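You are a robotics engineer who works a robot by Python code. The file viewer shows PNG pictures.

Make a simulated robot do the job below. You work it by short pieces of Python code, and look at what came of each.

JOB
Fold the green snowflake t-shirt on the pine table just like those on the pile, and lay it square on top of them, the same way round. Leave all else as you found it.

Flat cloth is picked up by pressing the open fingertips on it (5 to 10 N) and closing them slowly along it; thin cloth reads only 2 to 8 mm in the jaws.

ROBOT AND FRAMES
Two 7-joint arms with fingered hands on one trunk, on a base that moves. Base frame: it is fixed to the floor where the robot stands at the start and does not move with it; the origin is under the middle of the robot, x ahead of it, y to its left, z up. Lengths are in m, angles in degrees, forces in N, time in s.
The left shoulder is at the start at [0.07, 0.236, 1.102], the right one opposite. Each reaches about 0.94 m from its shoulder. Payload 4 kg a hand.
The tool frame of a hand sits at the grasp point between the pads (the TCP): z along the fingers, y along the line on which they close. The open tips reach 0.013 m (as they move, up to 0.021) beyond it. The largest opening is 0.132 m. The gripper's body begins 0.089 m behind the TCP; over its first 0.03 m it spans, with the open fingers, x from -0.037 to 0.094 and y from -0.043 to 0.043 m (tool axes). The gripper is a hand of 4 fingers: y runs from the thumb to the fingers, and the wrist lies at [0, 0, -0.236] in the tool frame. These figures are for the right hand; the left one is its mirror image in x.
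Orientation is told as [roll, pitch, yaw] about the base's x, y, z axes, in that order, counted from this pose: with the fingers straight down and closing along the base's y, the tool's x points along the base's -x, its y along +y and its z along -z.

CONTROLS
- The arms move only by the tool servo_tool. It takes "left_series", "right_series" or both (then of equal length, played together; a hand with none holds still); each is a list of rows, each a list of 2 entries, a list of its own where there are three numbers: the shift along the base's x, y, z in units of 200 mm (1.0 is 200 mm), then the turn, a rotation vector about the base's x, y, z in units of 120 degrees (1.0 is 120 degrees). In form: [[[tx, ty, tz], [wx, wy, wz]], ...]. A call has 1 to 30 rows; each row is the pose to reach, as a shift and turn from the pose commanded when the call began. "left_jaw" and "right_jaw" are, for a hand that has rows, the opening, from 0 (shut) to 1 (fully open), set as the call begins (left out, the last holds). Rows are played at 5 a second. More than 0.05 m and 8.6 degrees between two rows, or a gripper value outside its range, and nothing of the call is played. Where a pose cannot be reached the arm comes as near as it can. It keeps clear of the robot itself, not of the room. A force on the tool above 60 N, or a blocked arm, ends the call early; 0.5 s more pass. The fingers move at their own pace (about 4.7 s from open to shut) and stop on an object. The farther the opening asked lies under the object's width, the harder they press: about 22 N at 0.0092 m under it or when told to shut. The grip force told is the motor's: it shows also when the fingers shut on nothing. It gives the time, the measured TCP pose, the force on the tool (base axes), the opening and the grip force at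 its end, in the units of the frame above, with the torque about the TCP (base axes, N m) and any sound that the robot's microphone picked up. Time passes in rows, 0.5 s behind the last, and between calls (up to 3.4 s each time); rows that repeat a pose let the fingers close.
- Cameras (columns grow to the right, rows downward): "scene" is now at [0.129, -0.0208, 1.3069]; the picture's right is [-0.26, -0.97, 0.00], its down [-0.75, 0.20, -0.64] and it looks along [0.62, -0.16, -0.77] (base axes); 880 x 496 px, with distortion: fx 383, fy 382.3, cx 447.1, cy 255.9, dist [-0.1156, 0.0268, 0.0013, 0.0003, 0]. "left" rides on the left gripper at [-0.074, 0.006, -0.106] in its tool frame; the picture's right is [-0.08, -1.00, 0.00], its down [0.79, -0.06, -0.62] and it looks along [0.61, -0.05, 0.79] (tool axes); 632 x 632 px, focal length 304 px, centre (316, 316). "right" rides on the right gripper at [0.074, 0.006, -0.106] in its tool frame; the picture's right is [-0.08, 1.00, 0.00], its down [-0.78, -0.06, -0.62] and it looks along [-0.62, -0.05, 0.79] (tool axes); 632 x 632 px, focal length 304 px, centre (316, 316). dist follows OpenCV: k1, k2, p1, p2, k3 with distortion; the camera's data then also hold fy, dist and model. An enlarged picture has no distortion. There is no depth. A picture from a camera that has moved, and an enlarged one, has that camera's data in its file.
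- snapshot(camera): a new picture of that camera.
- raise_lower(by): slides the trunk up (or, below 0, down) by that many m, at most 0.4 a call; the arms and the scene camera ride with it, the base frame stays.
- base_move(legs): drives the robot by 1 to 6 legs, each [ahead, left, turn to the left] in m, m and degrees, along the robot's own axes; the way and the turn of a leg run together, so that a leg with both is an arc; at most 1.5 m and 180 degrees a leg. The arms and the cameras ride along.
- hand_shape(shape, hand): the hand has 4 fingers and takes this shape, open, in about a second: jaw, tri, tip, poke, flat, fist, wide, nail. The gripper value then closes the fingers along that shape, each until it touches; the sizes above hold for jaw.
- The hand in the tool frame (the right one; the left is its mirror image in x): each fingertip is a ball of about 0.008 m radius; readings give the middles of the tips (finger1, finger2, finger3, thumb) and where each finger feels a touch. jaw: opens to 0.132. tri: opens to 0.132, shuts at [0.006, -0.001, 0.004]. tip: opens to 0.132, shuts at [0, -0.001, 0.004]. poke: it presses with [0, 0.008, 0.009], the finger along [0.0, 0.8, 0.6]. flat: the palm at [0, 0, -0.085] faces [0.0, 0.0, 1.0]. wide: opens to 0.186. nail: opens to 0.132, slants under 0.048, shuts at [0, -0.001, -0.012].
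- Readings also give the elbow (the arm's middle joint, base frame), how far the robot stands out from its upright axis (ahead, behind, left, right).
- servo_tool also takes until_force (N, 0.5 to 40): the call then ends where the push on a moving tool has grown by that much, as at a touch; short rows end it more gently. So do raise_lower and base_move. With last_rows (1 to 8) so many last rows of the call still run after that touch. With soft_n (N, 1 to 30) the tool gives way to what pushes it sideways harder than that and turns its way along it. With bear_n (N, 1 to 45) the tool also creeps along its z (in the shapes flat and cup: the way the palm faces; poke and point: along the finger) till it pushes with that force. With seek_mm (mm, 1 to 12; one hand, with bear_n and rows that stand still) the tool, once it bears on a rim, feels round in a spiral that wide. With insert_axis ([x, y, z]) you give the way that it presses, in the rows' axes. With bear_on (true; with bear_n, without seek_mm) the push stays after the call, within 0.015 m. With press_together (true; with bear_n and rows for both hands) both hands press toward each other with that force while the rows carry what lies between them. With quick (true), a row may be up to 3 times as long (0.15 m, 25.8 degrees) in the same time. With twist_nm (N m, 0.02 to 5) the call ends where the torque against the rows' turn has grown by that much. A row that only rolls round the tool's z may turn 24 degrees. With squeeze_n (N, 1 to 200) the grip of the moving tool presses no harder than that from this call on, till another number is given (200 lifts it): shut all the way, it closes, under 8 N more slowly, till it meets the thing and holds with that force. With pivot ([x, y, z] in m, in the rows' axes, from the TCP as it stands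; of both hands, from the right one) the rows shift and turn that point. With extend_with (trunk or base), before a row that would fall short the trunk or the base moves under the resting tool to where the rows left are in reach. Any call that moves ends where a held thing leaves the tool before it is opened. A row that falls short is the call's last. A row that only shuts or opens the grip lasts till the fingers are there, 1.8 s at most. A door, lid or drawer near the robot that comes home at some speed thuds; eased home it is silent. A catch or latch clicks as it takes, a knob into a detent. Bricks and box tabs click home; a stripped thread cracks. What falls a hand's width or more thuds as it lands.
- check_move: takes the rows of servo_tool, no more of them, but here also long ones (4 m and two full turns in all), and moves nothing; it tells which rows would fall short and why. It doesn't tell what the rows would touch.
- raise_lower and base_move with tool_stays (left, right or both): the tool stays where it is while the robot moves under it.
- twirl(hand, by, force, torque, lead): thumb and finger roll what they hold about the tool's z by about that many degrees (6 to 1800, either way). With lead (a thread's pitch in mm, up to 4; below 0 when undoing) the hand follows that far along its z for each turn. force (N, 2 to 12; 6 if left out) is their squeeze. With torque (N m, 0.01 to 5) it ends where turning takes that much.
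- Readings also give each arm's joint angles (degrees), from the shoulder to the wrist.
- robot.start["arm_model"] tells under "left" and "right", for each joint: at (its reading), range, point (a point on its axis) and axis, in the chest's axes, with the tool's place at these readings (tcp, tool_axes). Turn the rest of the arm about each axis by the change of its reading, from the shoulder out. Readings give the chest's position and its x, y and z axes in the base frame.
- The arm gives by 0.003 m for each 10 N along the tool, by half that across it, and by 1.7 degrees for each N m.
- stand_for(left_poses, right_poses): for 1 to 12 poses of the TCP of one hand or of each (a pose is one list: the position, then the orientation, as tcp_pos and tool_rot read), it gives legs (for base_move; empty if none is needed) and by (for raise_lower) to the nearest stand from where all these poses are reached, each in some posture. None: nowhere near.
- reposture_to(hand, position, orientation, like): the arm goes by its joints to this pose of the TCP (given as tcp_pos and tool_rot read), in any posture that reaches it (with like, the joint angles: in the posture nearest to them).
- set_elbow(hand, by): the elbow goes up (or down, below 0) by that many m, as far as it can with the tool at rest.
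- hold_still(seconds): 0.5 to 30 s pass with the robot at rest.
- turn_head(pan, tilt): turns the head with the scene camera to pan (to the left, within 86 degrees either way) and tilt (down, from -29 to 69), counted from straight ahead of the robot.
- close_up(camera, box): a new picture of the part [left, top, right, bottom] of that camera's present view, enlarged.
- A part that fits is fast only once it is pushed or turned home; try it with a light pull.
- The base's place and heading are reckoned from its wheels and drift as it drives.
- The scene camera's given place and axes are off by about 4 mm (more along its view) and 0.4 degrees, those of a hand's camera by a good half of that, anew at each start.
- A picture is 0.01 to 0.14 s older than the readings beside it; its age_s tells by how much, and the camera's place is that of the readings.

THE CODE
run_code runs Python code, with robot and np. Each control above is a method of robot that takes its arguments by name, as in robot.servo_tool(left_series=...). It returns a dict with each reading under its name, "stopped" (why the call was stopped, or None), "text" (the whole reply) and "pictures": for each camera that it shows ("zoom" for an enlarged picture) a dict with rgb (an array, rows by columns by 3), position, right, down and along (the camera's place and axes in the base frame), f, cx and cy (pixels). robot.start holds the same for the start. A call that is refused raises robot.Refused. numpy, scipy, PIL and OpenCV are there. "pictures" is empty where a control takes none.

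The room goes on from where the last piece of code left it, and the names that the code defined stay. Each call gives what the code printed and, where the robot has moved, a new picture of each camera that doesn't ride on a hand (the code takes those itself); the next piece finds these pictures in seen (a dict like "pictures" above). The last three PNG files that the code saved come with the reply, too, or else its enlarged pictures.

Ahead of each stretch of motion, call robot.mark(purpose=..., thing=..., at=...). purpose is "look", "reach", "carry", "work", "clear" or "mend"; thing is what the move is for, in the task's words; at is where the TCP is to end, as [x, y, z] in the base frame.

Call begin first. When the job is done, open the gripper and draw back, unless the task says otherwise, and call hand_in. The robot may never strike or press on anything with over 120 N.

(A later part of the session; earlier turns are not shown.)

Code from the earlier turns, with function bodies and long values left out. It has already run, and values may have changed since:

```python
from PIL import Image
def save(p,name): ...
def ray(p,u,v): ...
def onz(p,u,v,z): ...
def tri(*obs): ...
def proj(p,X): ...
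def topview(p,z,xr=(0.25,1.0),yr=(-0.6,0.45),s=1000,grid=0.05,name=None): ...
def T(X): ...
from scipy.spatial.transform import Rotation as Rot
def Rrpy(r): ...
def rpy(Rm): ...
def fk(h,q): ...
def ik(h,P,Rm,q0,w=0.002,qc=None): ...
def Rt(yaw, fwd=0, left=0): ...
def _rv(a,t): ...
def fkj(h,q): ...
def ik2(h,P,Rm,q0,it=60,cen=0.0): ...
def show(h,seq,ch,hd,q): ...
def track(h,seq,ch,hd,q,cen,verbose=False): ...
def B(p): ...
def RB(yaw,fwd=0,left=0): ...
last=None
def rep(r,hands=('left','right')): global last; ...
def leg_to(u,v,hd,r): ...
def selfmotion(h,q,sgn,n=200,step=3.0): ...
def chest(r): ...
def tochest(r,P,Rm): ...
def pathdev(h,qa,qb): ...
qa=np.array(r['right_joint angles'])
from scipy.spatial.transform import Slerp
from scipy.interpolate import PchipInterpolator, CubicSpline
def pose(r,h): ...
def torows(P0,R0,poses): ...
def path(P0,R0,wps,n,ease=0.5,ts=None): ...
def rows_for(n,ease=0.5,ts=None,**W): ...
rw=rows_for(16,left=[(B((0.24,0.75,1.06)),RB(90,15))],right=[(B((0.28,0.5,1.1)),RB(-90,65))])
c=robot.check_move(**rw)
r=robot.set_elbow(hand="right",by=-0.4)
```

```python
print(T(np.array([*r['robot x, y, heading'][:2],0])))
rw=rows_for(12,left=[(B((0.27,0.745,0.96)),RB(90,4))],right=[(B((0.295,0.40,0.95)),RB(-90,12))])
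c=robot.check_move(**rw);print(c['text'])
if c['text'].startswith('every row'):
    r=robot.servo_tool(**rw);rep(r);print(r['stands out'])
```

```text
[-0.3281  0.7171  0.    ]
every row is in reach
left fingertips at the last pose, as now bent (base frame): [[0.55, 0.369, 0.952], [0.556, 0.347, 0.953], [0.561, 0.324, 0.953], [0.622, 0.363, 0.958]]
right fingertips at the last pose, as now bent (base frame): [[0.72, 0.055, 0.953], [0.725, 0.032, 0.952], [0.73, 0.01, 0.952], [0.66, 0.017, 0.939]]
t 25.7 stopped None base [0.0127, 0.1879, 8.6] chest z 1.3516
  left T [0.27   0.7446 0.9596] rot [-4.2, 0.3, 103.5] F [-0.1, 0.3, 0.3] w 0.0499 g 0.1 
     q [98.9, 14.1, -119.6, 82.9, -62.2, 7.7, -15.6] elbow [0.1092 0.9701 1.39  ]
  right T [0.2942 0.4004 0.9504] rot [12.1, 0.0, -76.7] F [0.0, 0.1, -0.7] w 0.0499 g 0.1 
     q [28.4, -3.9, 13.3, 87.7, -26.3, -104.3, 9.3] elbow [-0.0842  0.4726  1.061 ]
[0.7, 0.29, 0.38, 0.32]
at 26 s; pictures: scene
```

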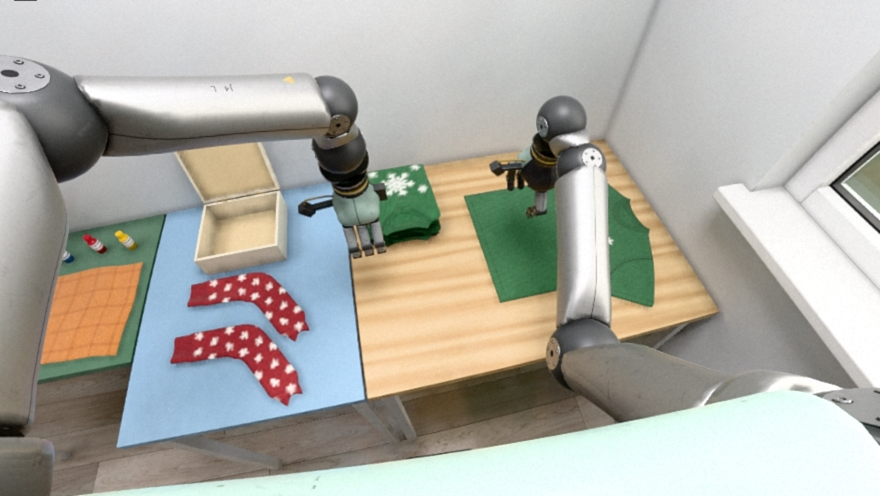

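```python
leg=leg_to(-0.24,0.44,-5,r);leg[2]=0.0;print(leg)
robot.mark(purpose="reach",thing="green t-shirt, far fold line at shoulder and hem",at=B((0.385,0.125,0.95)).tolist())
r=robot.base_move(legs=[leg]);rep(r)
L1=robot.snapshot(camera="left")["pictures"]['left']; save(L1,'l1.png')
R1=robot.snapshot(camera="right")["pictures"]['right']; save(R1,'r1.png')
```

```text
[0.11164885604772752, -0.26849779205039404, 0.0]
t 28.3 stopped None base [0.1733, -0.0683, 8.9] chest z 1.3517
  left T [0.3616 0.4638 0.9601] rot [-4.2, 0.2, 103.6] F [0.0, 0.6, 0.4] w 0.0499 g 0.1 
     q [98.9, 14.1, -119.6, 82.9, -62.2, 7.6, -15.6] elbow [0.2003 0.6893 1.39  ]
  right T [0.3876 0.1191 0.9506] rot [12.2, 0.0, -76.5] F [-0.5, 0.2, -0.6] w 0.0499 g 0.0 
     q [28.5, -3.8, 13.3, 87.7, -26.4, -104.2, 9.2] elbow [0.0085 0.19   1.0611]
at 28 s; pictures: scene, l1.png, r1.png
```

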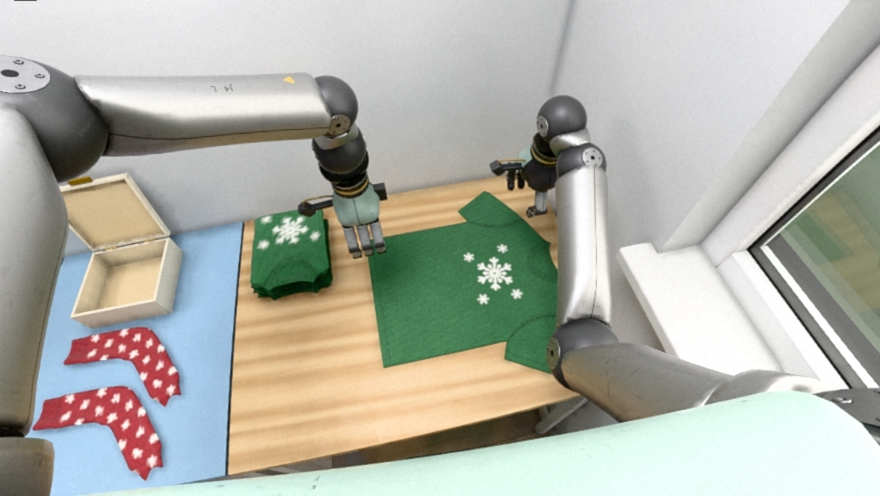

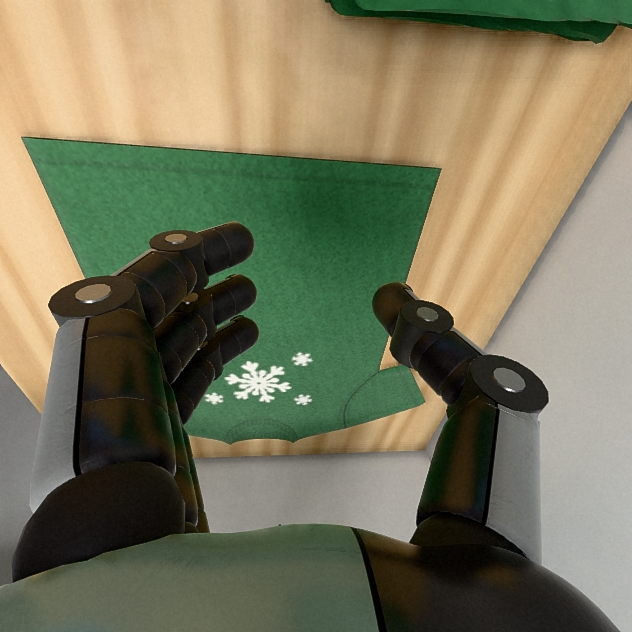

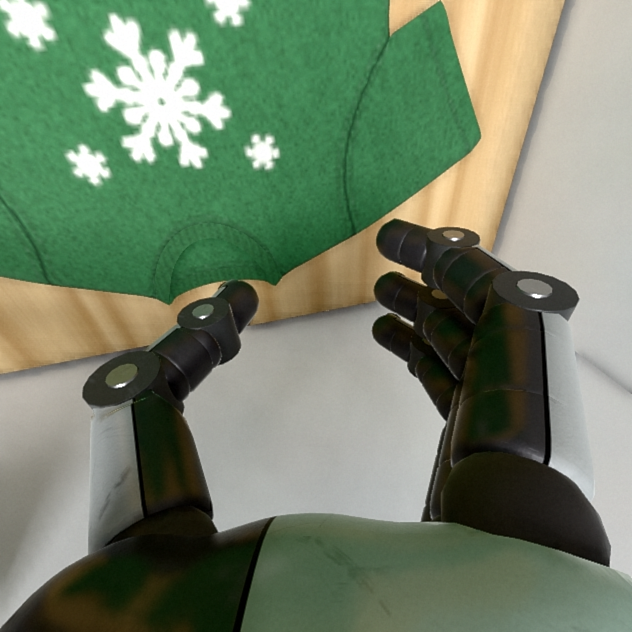

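```python
S4=seen['scene']
Za=robot.close_up(camera="scene",box=[340,180,580,380])["pictures"]['zoom']; save(Za,'za.png')
Zb=robot.close_up(camera="scene",box=[225,200,365,310])["pictures"]['zoom']; save(Zb,'zb.png')
for n,o in dict(flake=[(L1,258,381),(R1,158,100),(S4,494,273)],slF=[(L1,425,403),(R1,481,141),(S4,487,191)],hemN=[(L1,22,137),(S4,384,366)],neckF=[(L1,295,442),(R1,277,286)],armF=[(L1,380,369),(R1,388,37)]).items():
    x,e=tri(*o);print(n,T(x),e)
for z in (0.785,0.79):
    print(z,'hem',T(onz(L1,22,137,z)),T(onz(L1,441,169,z)),'neck',T(onz(R1,171,304,z)),T(onz(R1,277,286,z)),'sh',T(onz(R1,354,234,z)),'flake',T(onz(R1,158,100,z)),'edge',T(onz(R1,100,359,z)),T(onz(R1,340,311,z)))
```

```text
flake [0.3173 0.1951 0.7825] [0.0037, 0.0057, 0.0059]
slF [0.5773 0.1399 0.7821] [0.0009, 0.0027, 0.0031]
hemN [0.1527 0.4835 0.7902] [0.0025, 0.0025]
neckF [0.3735 0.0246 0.7797] [0.0013, 0.0013]
armF [0.4879 0.2124 0.7746] [0.0012, 0.0012]
0.785 hem [0.1484 0.4849 0.785 ] [0.4831 0.4838 0.785 ] neck [0.2693 0.0291 0.785 ] [0.3747 0.028  0.785 ] sh [0.4574 0.0706 0.785 ] flake [0.3184 0.1895 0.785 ] edge [ 0.1785 -0.0217  0.785 ] [ 0.4405 -0.0199  0.785 ]
0.79 hem [0.152  0.4859 0.79  ] [0.4807 0.4848 0.79  ] neck [0.2712 0.0321 0.79  ] [0.3747 0.031  0.79  ] sh [0.4558 0.0728 0.79  ] flake [0.3194 0.1896 0.79  ] edge [ 0.182  -0.0178  0.79  ] [ 0.4392 -0.016   0.79  ]
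at 28 s; pictures: za.png, zb.png
```

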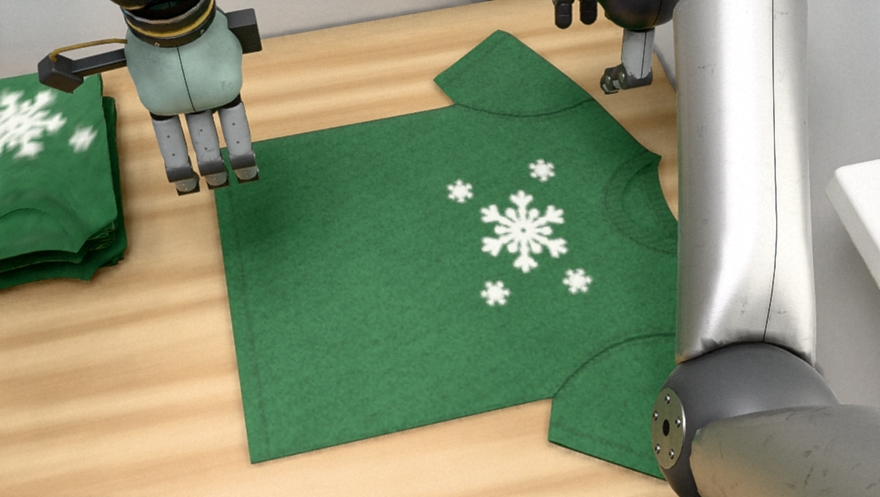

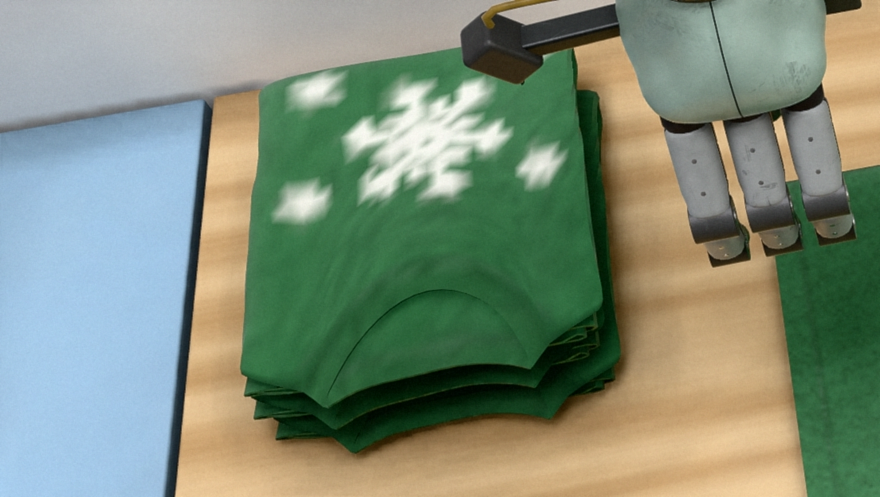

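```python
gL=(0.407,0.457);gR=(0.4135,0.086)
rw=rows_for(9,ease=0.8,left=[(B((*gL,0.85)),RB(90,0)),(B((*gL,0.809)),RB(90,0))],right=[(B((*gR,0.85)),RB(-90,0)),(B((*gR,0.809)),RB(-90,0))])
c=robot.check_move(**rw);print(c['text'])
def still(n): return [[[0,0,0],[0,0,0]]]*n
def snaps(tag,hands=('left','right')):
    out={}
    for h in hands:
        out[h]=robot.snapshot(camera=h)["pictures"][h]
    Image.fromarray(np.hstack([out[h]['rgb'] for h in hands])).save(tag+'.png');return out
if c['text'].startswith('every row'):
    robot.mark(purpose="reach",thing="green t-shirt, far fold line at shoulder and hem",at=B((*gR,0.80)).tolist())
    r=robot.servo_tool(**rw);rep(r)
    if r['stopped'] is None:
        r=robot.servo_tool(left_series=still(8),right_series=still(8),bear_n=7);rep(r);print(r['text'])
    H=snaps('h2')
```

```text
every row is in reach
left fingertips at the last pose, as now bent (base frame): [[0.751, 0.121, 0.804], [0.756, 0.098, 0.804], [0.761, 0.076, 0.804], [0.822, 0.114, 0.805]]
right fingertips at the last pose, as now bent (base frame): [[0.908, -0.224, 0.804], [0.913, -0.246, 0.804], [0.919, -0.268, 0.804], [0.847, -0.262, 0.805]]
t 30.6 stopped None base [0.1733, -0.0682, 8.9] chest z 1.3517
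  left T [0.4078 0.4567 0.8085] rot [-0.1, 0.0, 103.7] F [-0.2, 0.3, 0.3] w 0.0499 g 0.0 
     q [78.6, -3.1, -130.1, 39.4, -53.8, 20.6, -31.6] elbow [0.1848 0.5901 1.264 ]
  right T [0.4135 0.0852 0.8086] rot [0.0, 0.0, -76.3] F [0.0, -0.2, 0.1] w 0.0499 g 0.1 
     q [40.8, 5.9, 3.9, 44.0, -20.0, -84.5, 8.2] elbow [0.0617 0.1321 1.111 ]
t 32.3 stopped None base [0.1733, -0.0682, 8.9] chest z 1.3519
  left T [0.4078 0.4564 0.7994] rot [0.0, 0.0, 103.6] F [0.7, 0.1, 5.7] w 0.0499 g 0.0 
     q [76.8, -4.7, -131.6, 35.4, -53.1, 22.4, -32.3] elbow [0.1795 0.5811 1.2528]
  right T [0.4139 0.0853 0.7904] rot [0.2, 0.0, -76.4] F [-0.9, -1.1, 5.9] w 0.0501 g 0.1 
     q [42.3, 6.3, 2.2, 38.2, -18.4, -80.0, 7.4] elbow [0.0669 0.1296 1.1182]
t: 32.3
left_tcp_pos: [0.7891, 0.1061, 0.7994]
left_tool_rot: [0.0, 0.0, 103.6]
left_contact_force: [0.7, 0.1, 5.7]
left_mean force: [-0.02, 0.28, 3.02]
left_moment: [-0.07, 0.15, 0.01]
left_grip_width: 0.0499
left_grip_force: 0.0
left_shape: jaw
left_fingertips: [[-0.0227, 0.0327, 0.0045], [0.0003, 0.0325, 0.0054], [0.0226, 0.0326, 0.0048], [-0.0007, -0.035, 0.0035]]
left_joint angles: [76.8, -4.7, -131.6, 35.4, -53.1, 22.4, -32.3]
left_elbow: [0.538, 0.1741, 1.2528]
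right_tcp_pos: [0.8816, -0.2534, 0.7904]
right_tool_rot: [0.2, 0.0, -76.4]
right_contact_force: [-0.9, -1.1, 5.9]
right_mean force: [0.06, -0.1, 0.65]
right_moment: [-0.01, 0.07, 0.01]
right_grip_width: 0.0501
right_grip_force: 0.1
right_shape: jaw
right_fingertips: [[0.0233, 0.0328, 0.0055], [-0.0001, 0.0326, 0.005], [-0.0229, 0.0333, 0.005], [0.0003, -0.0351, 0.0041]]
right_joint angles: [42.3, 6.3, 2.2, 38.2, -18.4, -80.0, 7.4]
right_elbow: [0.5339, -0.2912, 1.1182]
left joints allow a turn about the tool's z of: [150.0, -230.0]
right joints allow a turn about the tool's z of: [230.0, -210.0]
trunk travel left (down, up): [-0.831, 0.109]
robot x, y, heading: [0.1733, -0.0682, 8.9]
stands out: [0.75, 0.29, 0.3, 0.34]
chest position: [0.1747, -0.0691, 1.3519]
chest axes: [[0.9883, 0.1523, -0.0031], [-0.1523, 0.9883, 0.0005], [0.0031, -0.0001, 1.0]]
head pan, tilt: [-8.0, 56.0]
at 32 s; pictures: scene, h2.png
```

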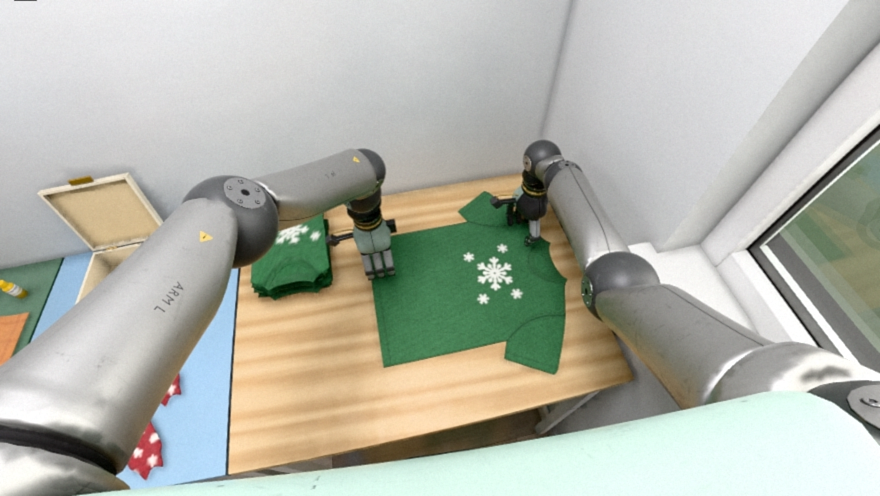

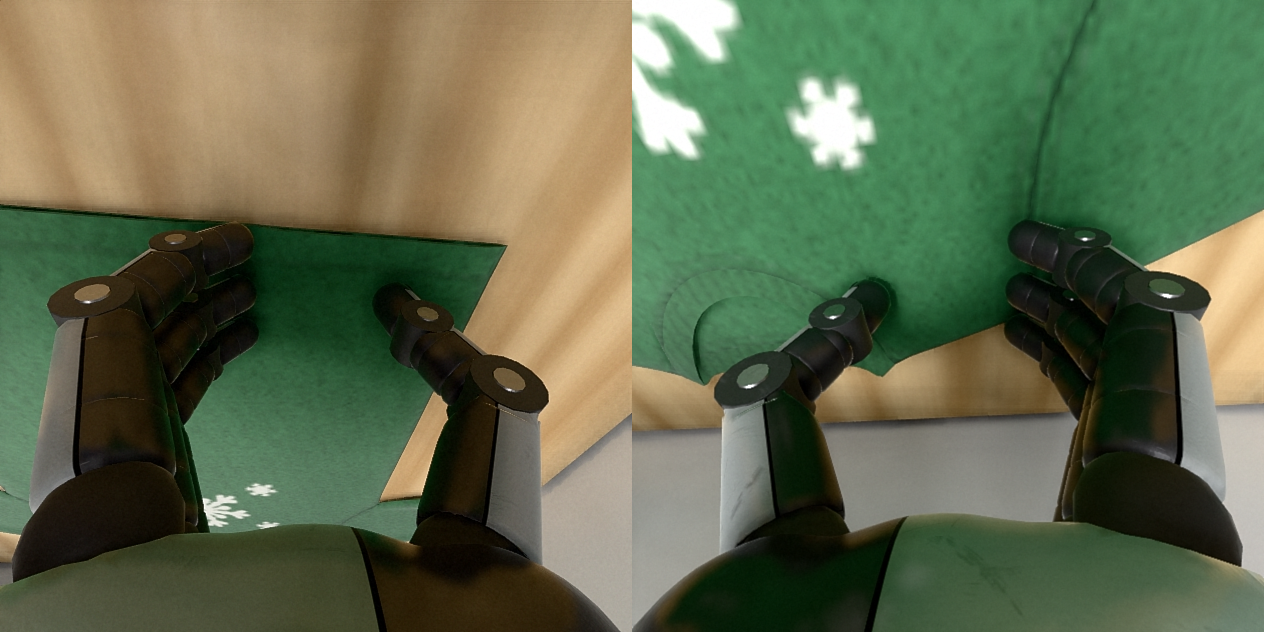

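```python
zL,zR=0.785,0.777
print('hem far',T(onz(H['left'],506,245,zL+.002)),'neck',T(onz(H['right'],706-632,385,zR+.002)),T(onz(H['right'],884-632,376,zR+.002)))
robot.mark(purpose="reach",thing="green t-shirt, pinch the far fold line",at=r['right_tcp_pos'])
r=robot.servo_tool(left_series=still(12),right_series=still(12),bear_n=7,left_jaw=0,right_jaw=0);rep(r);print(r['text'][:1500])
H=snaps('h3')
```

```text
hem far [0.4855 0.482  0.787 ] neck [0.2645 0.0264 0.779 ] [0.3719 0.0261 0.779 ]
t 38.6 stopped None base [0.1733, -0.0682, 8.9] chest z 1.3518
  left T [0.4091 0.4556 0.7993] rot [-0.2, 0.2, 103.5] F [0.7, -1.4, 5.9] w 0.0 g 21.6 
     q [76.7, -4.8, -131.6, 35.1, -52.9, 22.5, -32.6] elbow [0.1792 0.5801 1.2532]
  right T [0.4146 0.0853 0.7906] rot [0.3, 0.0, -76.4] F [-0.4, 0.9, 7.3] w 0.0 g 21.5 
     q [42.4, 6.3, 2.2, 38.1, -18.4, -79.8, 7.4] elbow [0.0669 0.1296 1.1182]
t: 38.6
left_tcp_pos: [0.7906, 0.1056, 0.7993]
left_tool_rot: [-0.2, 0.2, 103.5]
left_contact_force: [0.7, -1.4, 5.9]
left_mean force: [0.51, -1.06, 6.8]
left_moment: [-0.07, 0.08, -0.07]
left_grip_width: 0.0
left_grip_force: 21.6
left_shape: jaw
left_fingertips: [[-0.0229, -0.0065, -0.0004], [-0.0001, 0.0126, 0.0047], [0.0229, -0.001, 0.0036], [0.0004, -0.0065, 0.0021]]
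left_joint angles: [76.7, -4.8, -131.6, 35.1, -52.9, 22.5, -32.6]
left_elbow: [0.538, 0.173, 1.2532]
right_tcp_pos: [0.8823, -0.2532, 0.7906]
right_tool_rot: [0.3, 0.0, -76.4]
right_contact_force: [-0.4, 0.9, 7.3]
right_mean force: [-0.32, 0.96, 6.83]
right_moment: [0.0, 0.05, -0.02]
right_grip_width: 0.0
right_grip_force: 21.5
right_shape: jaw
right_fingertips: [[0.023, -0.0021, 0.0028], [-0.0001, 0.0043, 0.0053], [-0.0232, -0.0027, 0.0043], [0.0006, -0.0145, 0.0035]]
right_joint angles: [42.4, 6.3, 2.2, 38.1, -18.4, -79.8, 7.4]
right_elbow: [0.5339, -0.2912, 1.1182]
left joints allow a turn about the tool's z of: [150.0, -230.0]
right joints allow a turn about the tool's z of: [230.0, -210.0]
trunk travel left (down, up): [-0.831, 0.109]
robot x, y, heading: [0.1733, -0.0682, 8.9]
stands out: [0.73, 0.29, 0.3, 0.34]
chest position: [0.1746, -0.0691, 1.3518]
chest axes: [[0.9883, 0.1524, -0.003], [-0.1524, 0.9883, 0.0005], [0.003, 0.0, 1.0]]
head pan, tilt: [-8.0, 56.0]
at 39 s; pictures: scene, h3.png
```

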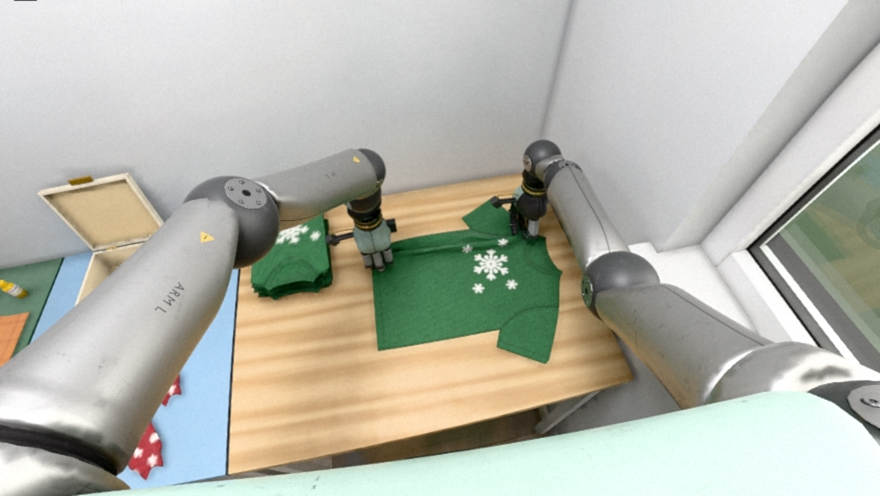

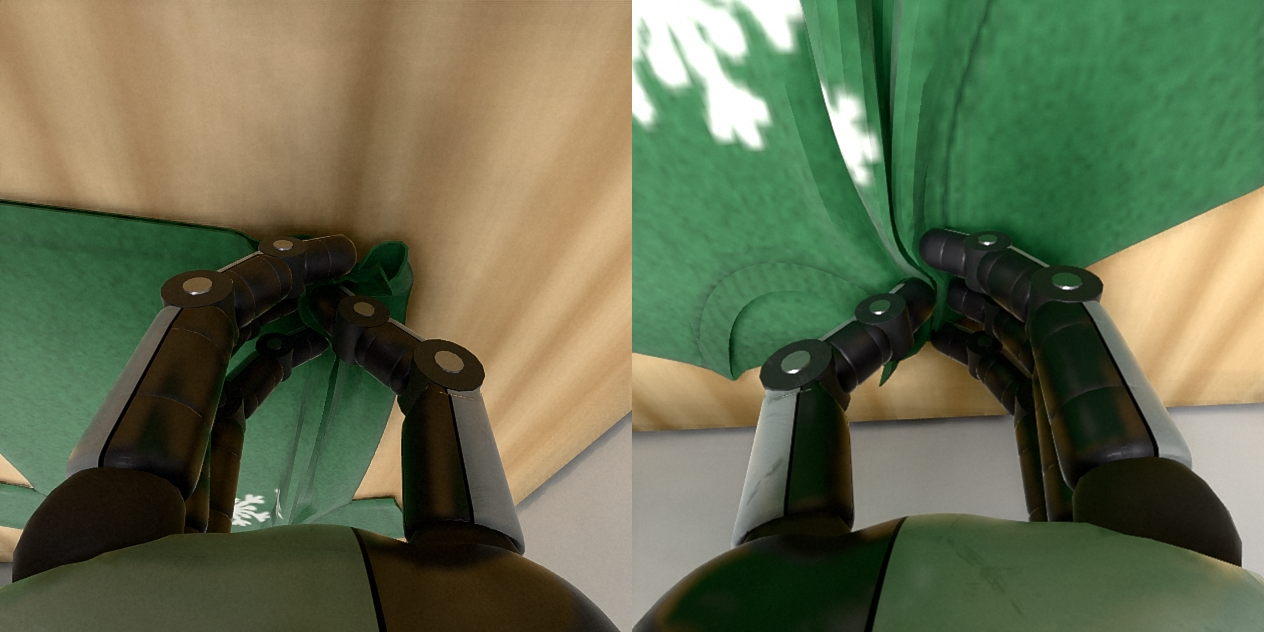

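```python
a=robot.close_up(camera="left",box=[220,180,440,400])["pictures"]['zoom']
b=robot.close_up(camera="right",box=[190,180,410,400])["pictures"]['zoom']
Image.fromarray(np.hstack([a['rgb'],b['rgb']])).save('h3z.png')
Zc=robot.close_up(camera="scene",box=[350,185,580,370])["pictures"]['zoom']; save(Zc,'zc.png')
```

```text
at 40 s; pictures: h3z.png, zc.png
```

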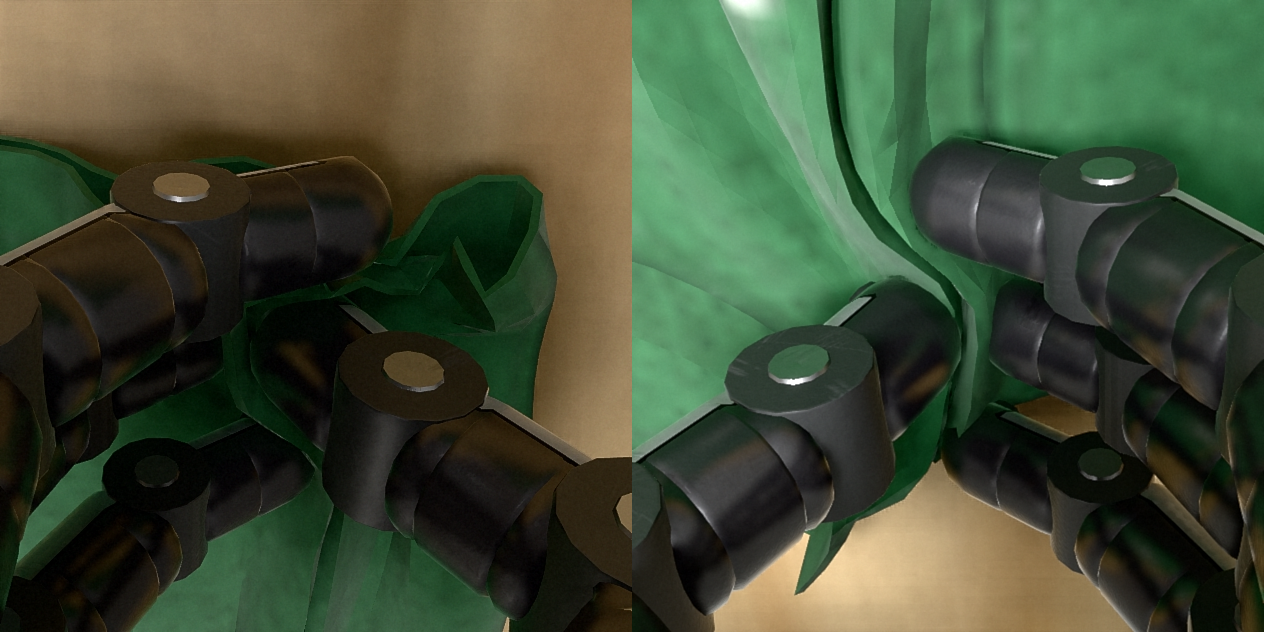

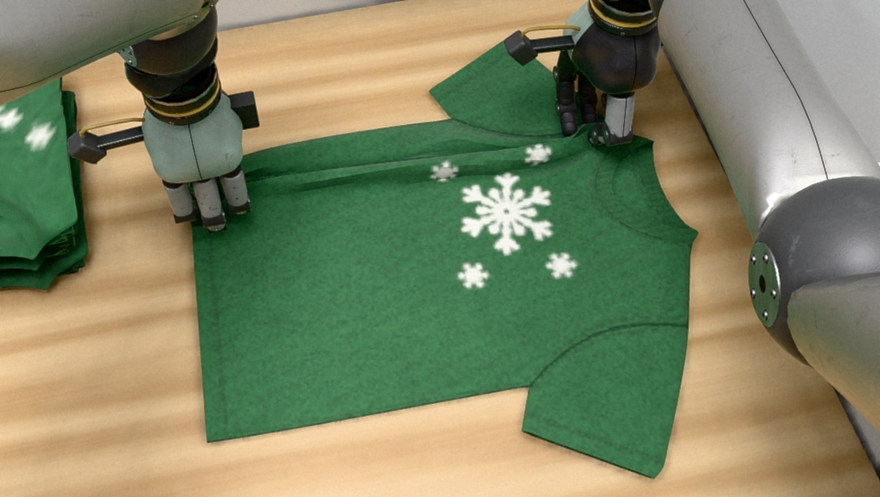

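```python
rw=rows_for(8,ease=0.8,left=[(B((0.408,0.458,0.84)),RB(90,0)),(B((0.408,0.466,0.90)),RB(90,5))],right=[(B((0.4135,0.085,0.831)),RB(-90,0)),(B((0.4135,0.093,0.891)),RB(-90,5))])
robot.mark(purpose="work",thing="green t-shirt: lift by the far fold line to turn it over",at=B((0.4135,0.093,0.891)).tolist())
r=robot.servo_tool(**rw);rep(r)
H=snaps('h4')
Zc=robot.close_up(camera="scene",box=[330,160,590,370])["pictures"]['zoom']; save(Zc,'zc.png')
```

```text
t 41.6 stopped None base [0.1733, -0.0682, 8.9] chest z 1.3516
  left T [0.4057 0.4669 0.8974] rot [-4.9, -0.1, 103.3] F [0.3, -2.3, -0.1] w 0.0 g 21.7 
     q [89.1, 9.4, -118.9, 64.7, -60.6, 6.6, -26.9] elbow [0.2027 0.6609 1.331 ]
  right T [0.4119 0.0944 0.8877] rot [4.5, 0.2, -76.6] F [-0.2, 2.7, -0.2] w 0.0 g 21.7 
     q [35.7, 2.2, 10.1, 65.4, -23.5, -97.0, 9.0] elbow [0.0407 0.1523 1.0879]
at 42 s; pictures: scene, h4.png, zc.png
```

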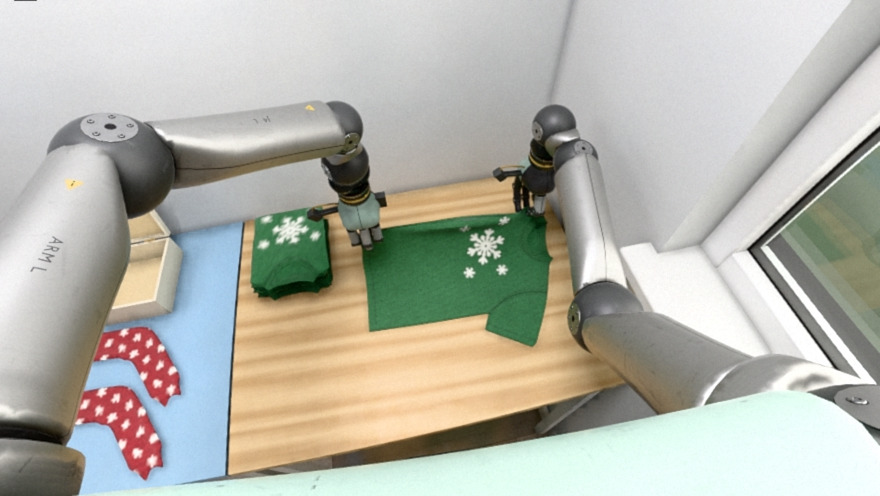

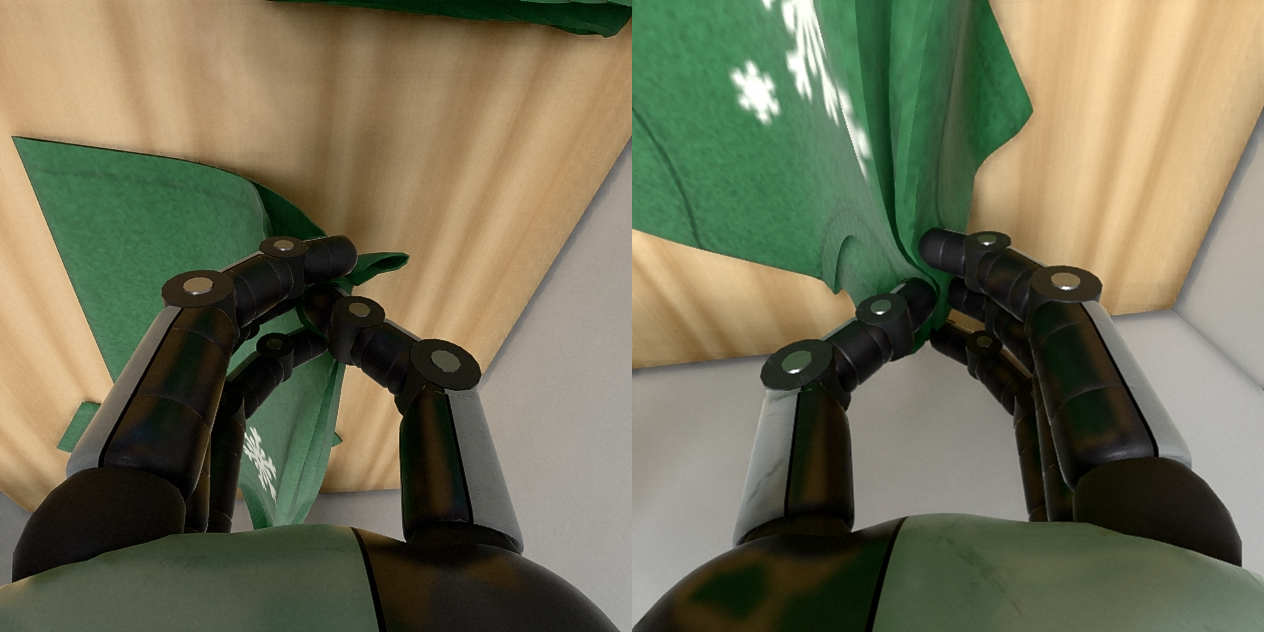

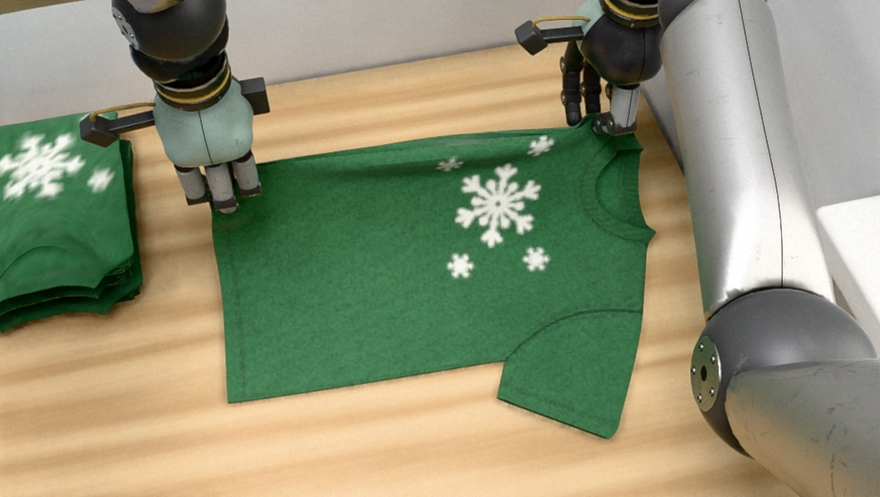

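```python
def both(u,v,z,fw,dv=0.370):
    return (B((u-0.003,v+dv,z)),RB(90,fw)),(B((u+0.003,v,z-0.009)),RB(-90,fw))
wp=[both(0.425,0.112,1.03,16),both(0.475,0.131,1.155,32)]
rw=rows_for(14,ease=0.8,left=[w[0] for w in wp],right=[w[1] for w in wp])
c=robot.check_move(**rw);print(c['text'])
if c['text'].startswith('every row'):
    robot.mark(purpose="work",thing="green t-shirt: lift by the far fold line to turn it over",at=wp[-1][1][0].tolist())
    r=robot.servo_tool(**rw);rep(r)
    H=snaps('h5')
    Zc=robot.close_up(camera="scene",box=[290,70,640,340])["pictures"]['zoom']; save(Zc,'zc.png')
```

```text
every row is in reach
left fingertips at the last pose, as now bent (base frame): [[0.841, 0.188, 1.158], [0.833, 0.162, 1.142], [0.85, 0.143, 1.152], [0.845, 0.165, 1.156]]
right fingertips at the last pose, as now bent (base frame): [[0.929, -0.173, 1.141], [0.942, -0.194, 1.144], [0.939, -0.218, 1.141], [0.924, -0.198, 1.136]]
t 45.4 stopped None base [0.1733, -0.0682, 8.9] chest z 1.3518
  left T [0.4718 0.5019 1.1544] rot [-31.9, 0.3, 103.9] F [0.2, -2.5, 0.6] w 0.0 g 21.9 
     q [113.4, 23.9, -111.5, 91.1, -67.4, -9.4, -18.2] elbow [0.1702 0.7479 1.4731]
  right T [0.4783 0.1315 1.1455] rot [32.1, -0.2, -76.9] F [-1.1, 2.4, -1.1] w 0.0 g 22.2 
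     q [43.8, -5.1, 11.4, 91.5, -22.8, -103.2, 8.3] elbow [0.0794 0.1939 1.1229]
at 46 s; pictures: scene, h5.png, zc.png
```

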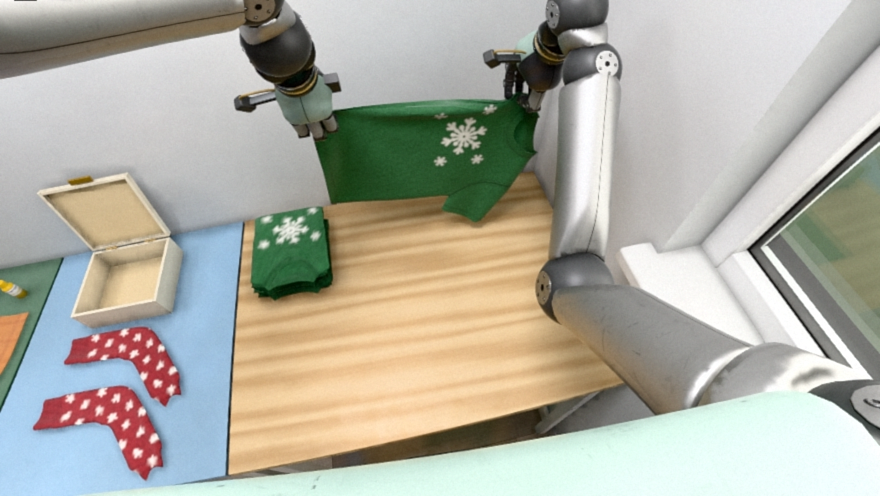

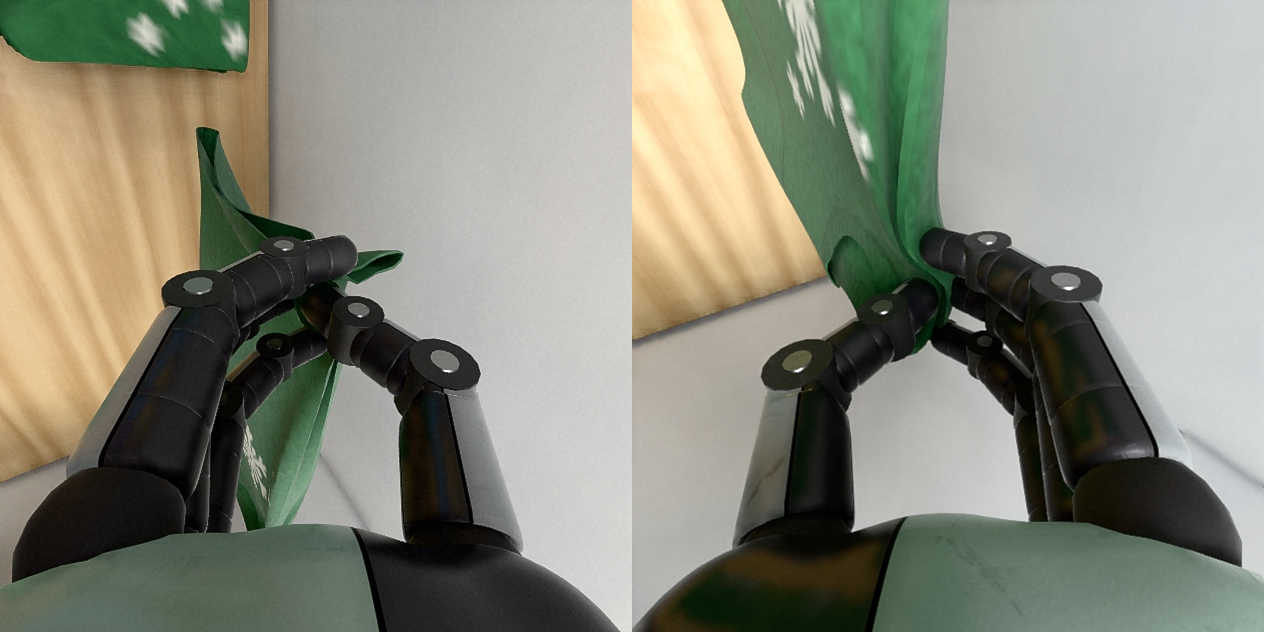

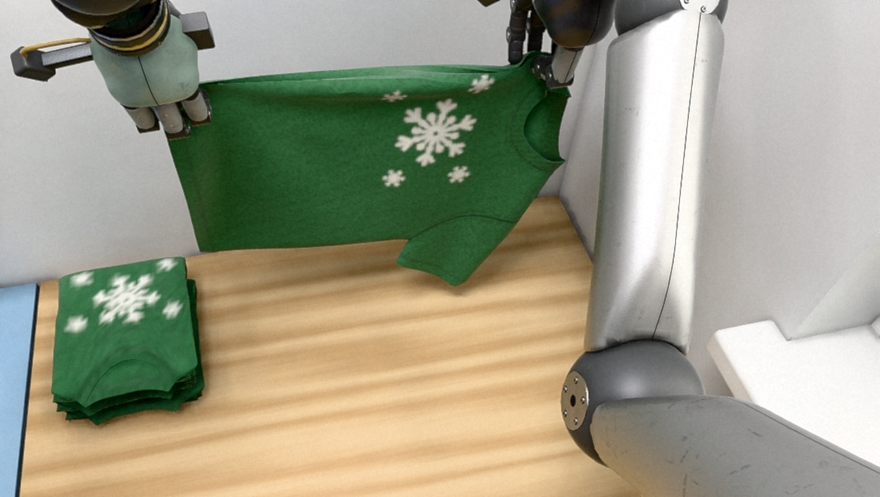

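```python
wp=[both(0.41,0.131,1.115,32),both(0.335,0.131,1.05,30),both(0.275,0.131,0.99,28)]
rw=rows_for(14,ease=0.6,left=[w[0] for w in wp],right=[w[1] for w in wp])
c=robot.check_move(**rw);print(c['text'])
if c['text'].startswith('every row'):
    robot.mark(purpose="work",thing="green t-shirt: lay it face down with one side folded in",at=both(0.10,0.131,0.81,25)[1][0].tolist())
    r=robot.servo_tool(**rw);rep(r);print(r['stands out'])
    H=snaps('h6')
    Zc=robot.close_up(camera="scene",box=[280,130,660,400])["pictures"]['zoom']; save(Zc,'zc.png')
```

```text
every row is in reach
left fingertips at the last pose, as now bent (base frame): [[0.648, 0.141, 0.993], [0.638, 0.115, 0.978], [0.656, 0.095, 0.987], [0.651, 0.118, 0.991]]
right fingertips at the last pose, as now bent (base frame): [[0.734, -0.221, 0.977], [0.748, -0.241, 0.978], [0.744, -0.266, 0.976], [0.729, -0.245, 0.972]]
t 50.5 stopped None base [0.1733, -0.0682, 8.9] chest z 1.3513
  left T [0.2724 0.501  0.9904] rot [-27.9, -0.4, 103.1] F [0.4, -1.8, 0.4] w 0.0 g 21.6 
     q [101.5, 23.0, -118.7, 123.3, -70.5, -31.2, 13.1] elbow [0.1894 0.7422 1.4029]
  right T [0.2778 0.1301 0.9809] rot [28.3, 0.2, -76.3] F [-0.7, 2.0, -1.1] w 0.0 g 22.6 
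     q [2.6, -4.4, 5.8, 124.0, 7.9, -98.2, -19.2] elbow [-0.1361  0.2094  1.0069]
[0.56, 0.29, 0.42, 0.31]
at 51 s; pictures: scene, h6.png, zc.png
```

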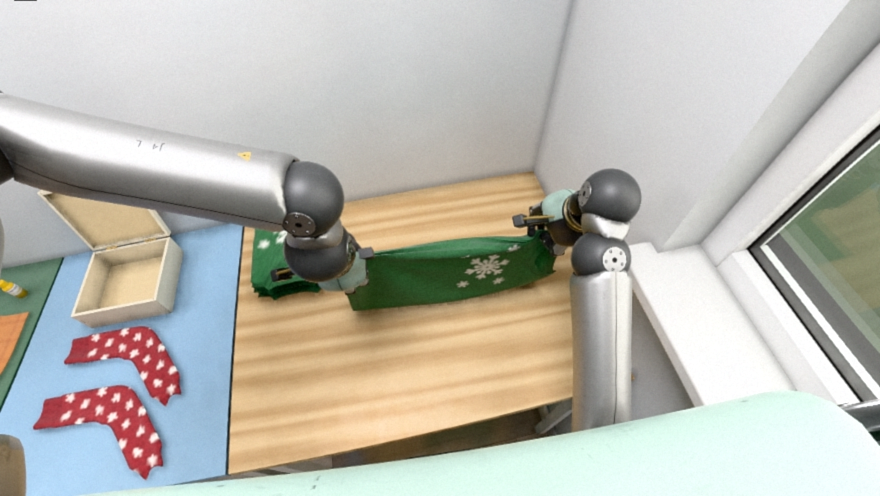

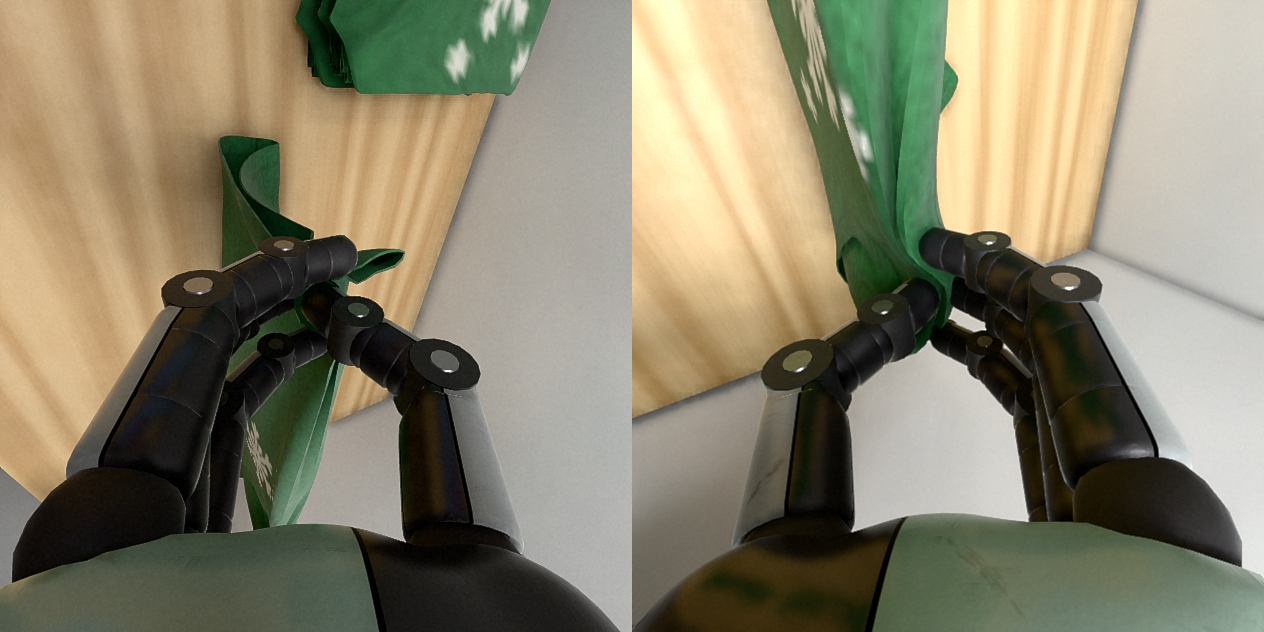

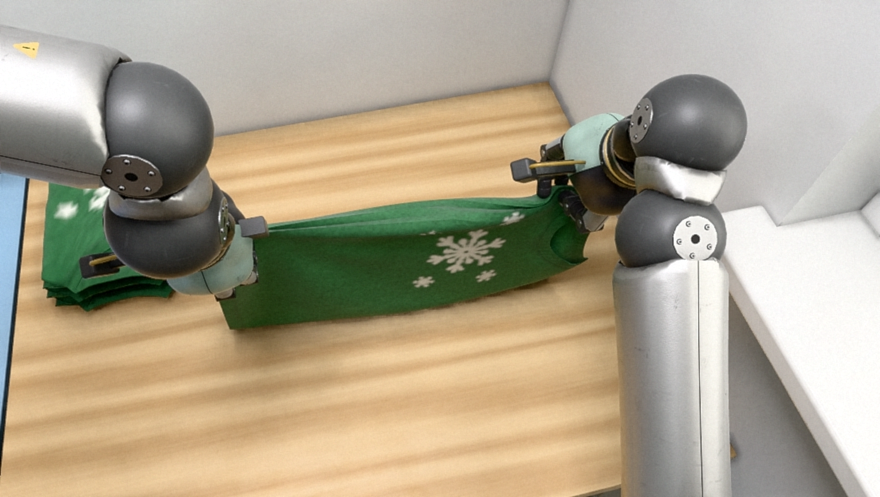

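```python
a=robot.close_up(camera="left",box=[190,110,350,270])["pictures"]['zoom']
b=robot.close_up(camera="right",box=[130,0,400,270])["pictures"]['zoom']
Image.fromarray(np.hstack([a['rgb'],b['rgb']])).save('h6z.png')
print(T(onz(H['left'],220,137,zL)),T(onz(H['left'],278,141,zL)),T(onz(H['right'],957-632,75,zR)), 'pile',T(onz(H['left'],328,92,zL+0.02)),T(onz(H['left'],510,95,zL+0.035)))
```

```text
[0.287  0.5314 0.785 ] [0.3393 0.5282 0.785 ] [0.4032 0.2069 0.777 ] pile [0.3768 0.5674 0.805 ] [0.5951 0.5762 0.82  ]
at 52 s; pictures: h6z.png
```

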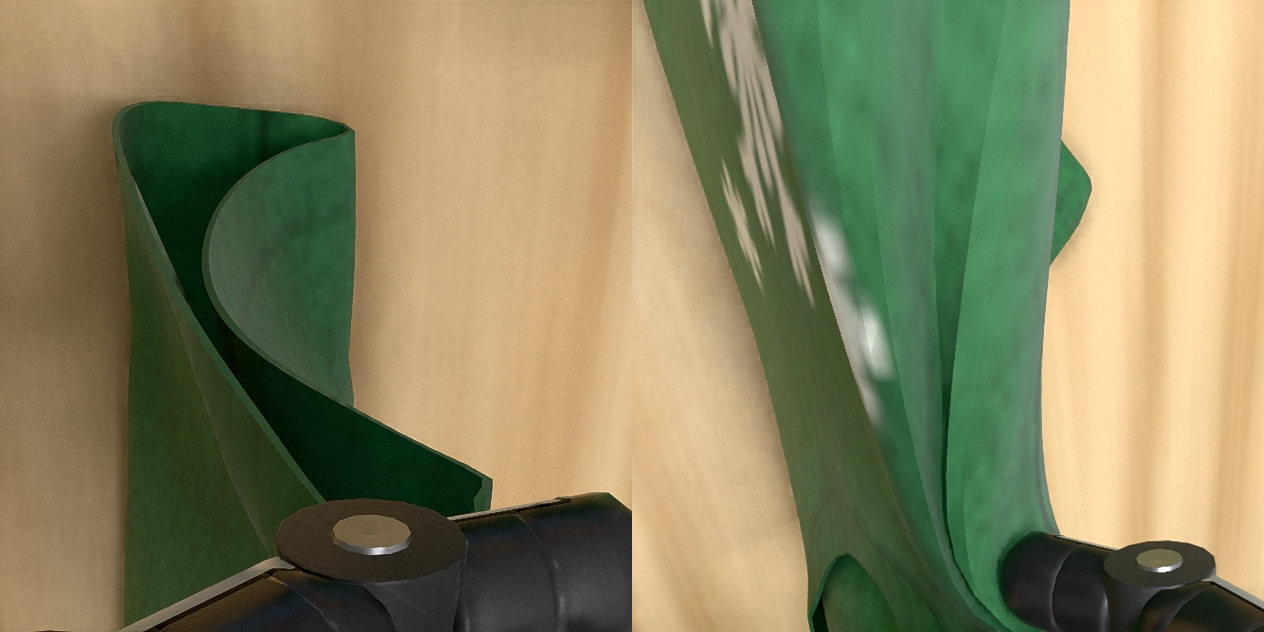

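```python
wp=[both(0.205,0.131,0.925,27),both(0.14,0.131,0.855,26),both(0.092,0.131,0.812,25)]
rw=rows_for(15,ease=0.7,left=[w[0] for w in wp],right=[w[1] for w in wp])
c=robot.check_move(**rw);print(c['text'])
if c['text'].startswith('every row'):
    r=robot.servo_tool(**rw);rep(r);print(r['stands out'])
    H=snaps('h7')
    Zc=robot.close_up(camera="scene",box=[280,200,660,460])["pictures"]['zoom']; save(Zc,'zc.png')
```

```text
right hand would fall short: row 9, 10, 11, 12, 13, 14, 15 (row 9: the arm would meet the robot's body; short by 0.024 m and 0.0 degrees; another posture of the arm reaches the last pose; with extend_with the robot looks for a place from which the rows are in reach)
left fingertips at the last pose, as now bent (base frame): [[0.469, 0.098, 0.814], [0.459, 0.072, 0.8], [0.478, 0.053, 0.809], [0.473, 0.075, 0.812]]
right fingertips at the last pose, as now bent (base frame): [[0.556, -0.262, 0.799], [0.57, -0.283, 0.8], [0.566, -0.307, 0.798], [0.551, -0.287, 0.795]]
at 52 s; pictures: scene
```

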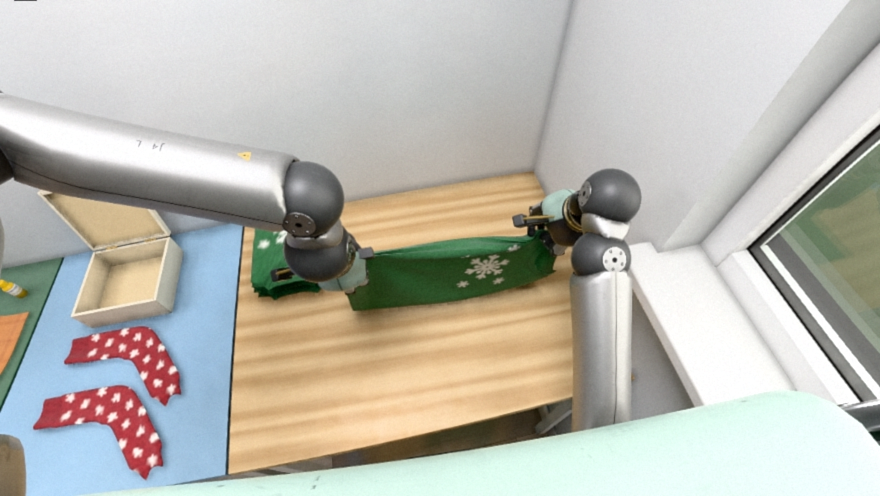

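```python
for f1,f2,f3 in ((24,20,16),(22,14,8),(20,10,0)):
    wp=[both(0.205,0.131,0.925,f1),both(0.14,0.131,0.855,f2),both(0.092,0.131,0.812,f3)]
    rw=rows_for(15,ease=0.7,left=[w[0] for w in wp],right=[w[1] for w in wp])
    print(f3,robot.check_move(**rw)['text'].split('\n')[0])
def simrows(h,r,poses,cen=0.0,every=3):
    q=np.array(r[h+'_joint angles']);c,Rc=chest(r)
    for i,(P,Rm) in enumerate(poses):
        p,R_=tochest(r,P,Rm);q,e,pts=ik2(h,p,R_,q,it=30,cen=cen)
        if i%every==every-1 or i==len(poses)-1: print('  ',h,i+1,np.round(q).astype(int),round(e,3),'elbow T',np.round(T(Rc@pts[3]+c),2),'chest',np.round(pts[3],2))
wp=[both(0.205,0.131,0.925,27),both(0.14,0.131,0.855,26),both(0.092,0.131,0.812,25)]
simrows('right',r,path(*pose(r,'right'),[w[1] for w in wp],15,0.7))
```

```text
16 right hand would fall short: row 12, 13, 14, 15 (row 12: the arm would meet the robot's body; short by 0.017 m and 1.0 degrees; another posture of the arm reaches the last pose; with extend_with the robot looks for a place from which the rows are in reach)
8 every row is in reach
0 every row is in reach
   right 3 [ -2  -6   7 125   8 -95 -21] 0.0 elbow T [-0.16  0.22  1.  ] chest [ 0.09 -0.2  -0.35]
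   right 6 [-11 -10   9 128   8 -89 -26] 0.0 elbow T [-0.21  0.25  1.01] chest [ 0.03 -0.18 -0.34]
   right 9 [-18 -22  17 127   5 -80 -36] 0.0 elbow T [-0.25  0.32  1.03] chest [-0.01 -0.11 -0.32]
   right 12 [-24 -23  27 125 -27 -72 -13] 0.0 elbow T [-0.28  0.32  1.04] chest [-0.04 -0.11 -0.31]
   right 15 [-27 -23  28 124 -29 -67 -12] 0.0 elbow T [-0.3   0.32  1.05] chest [-0.06 -0.11 -0.3 ]
at 52 s; pictures: scene
```

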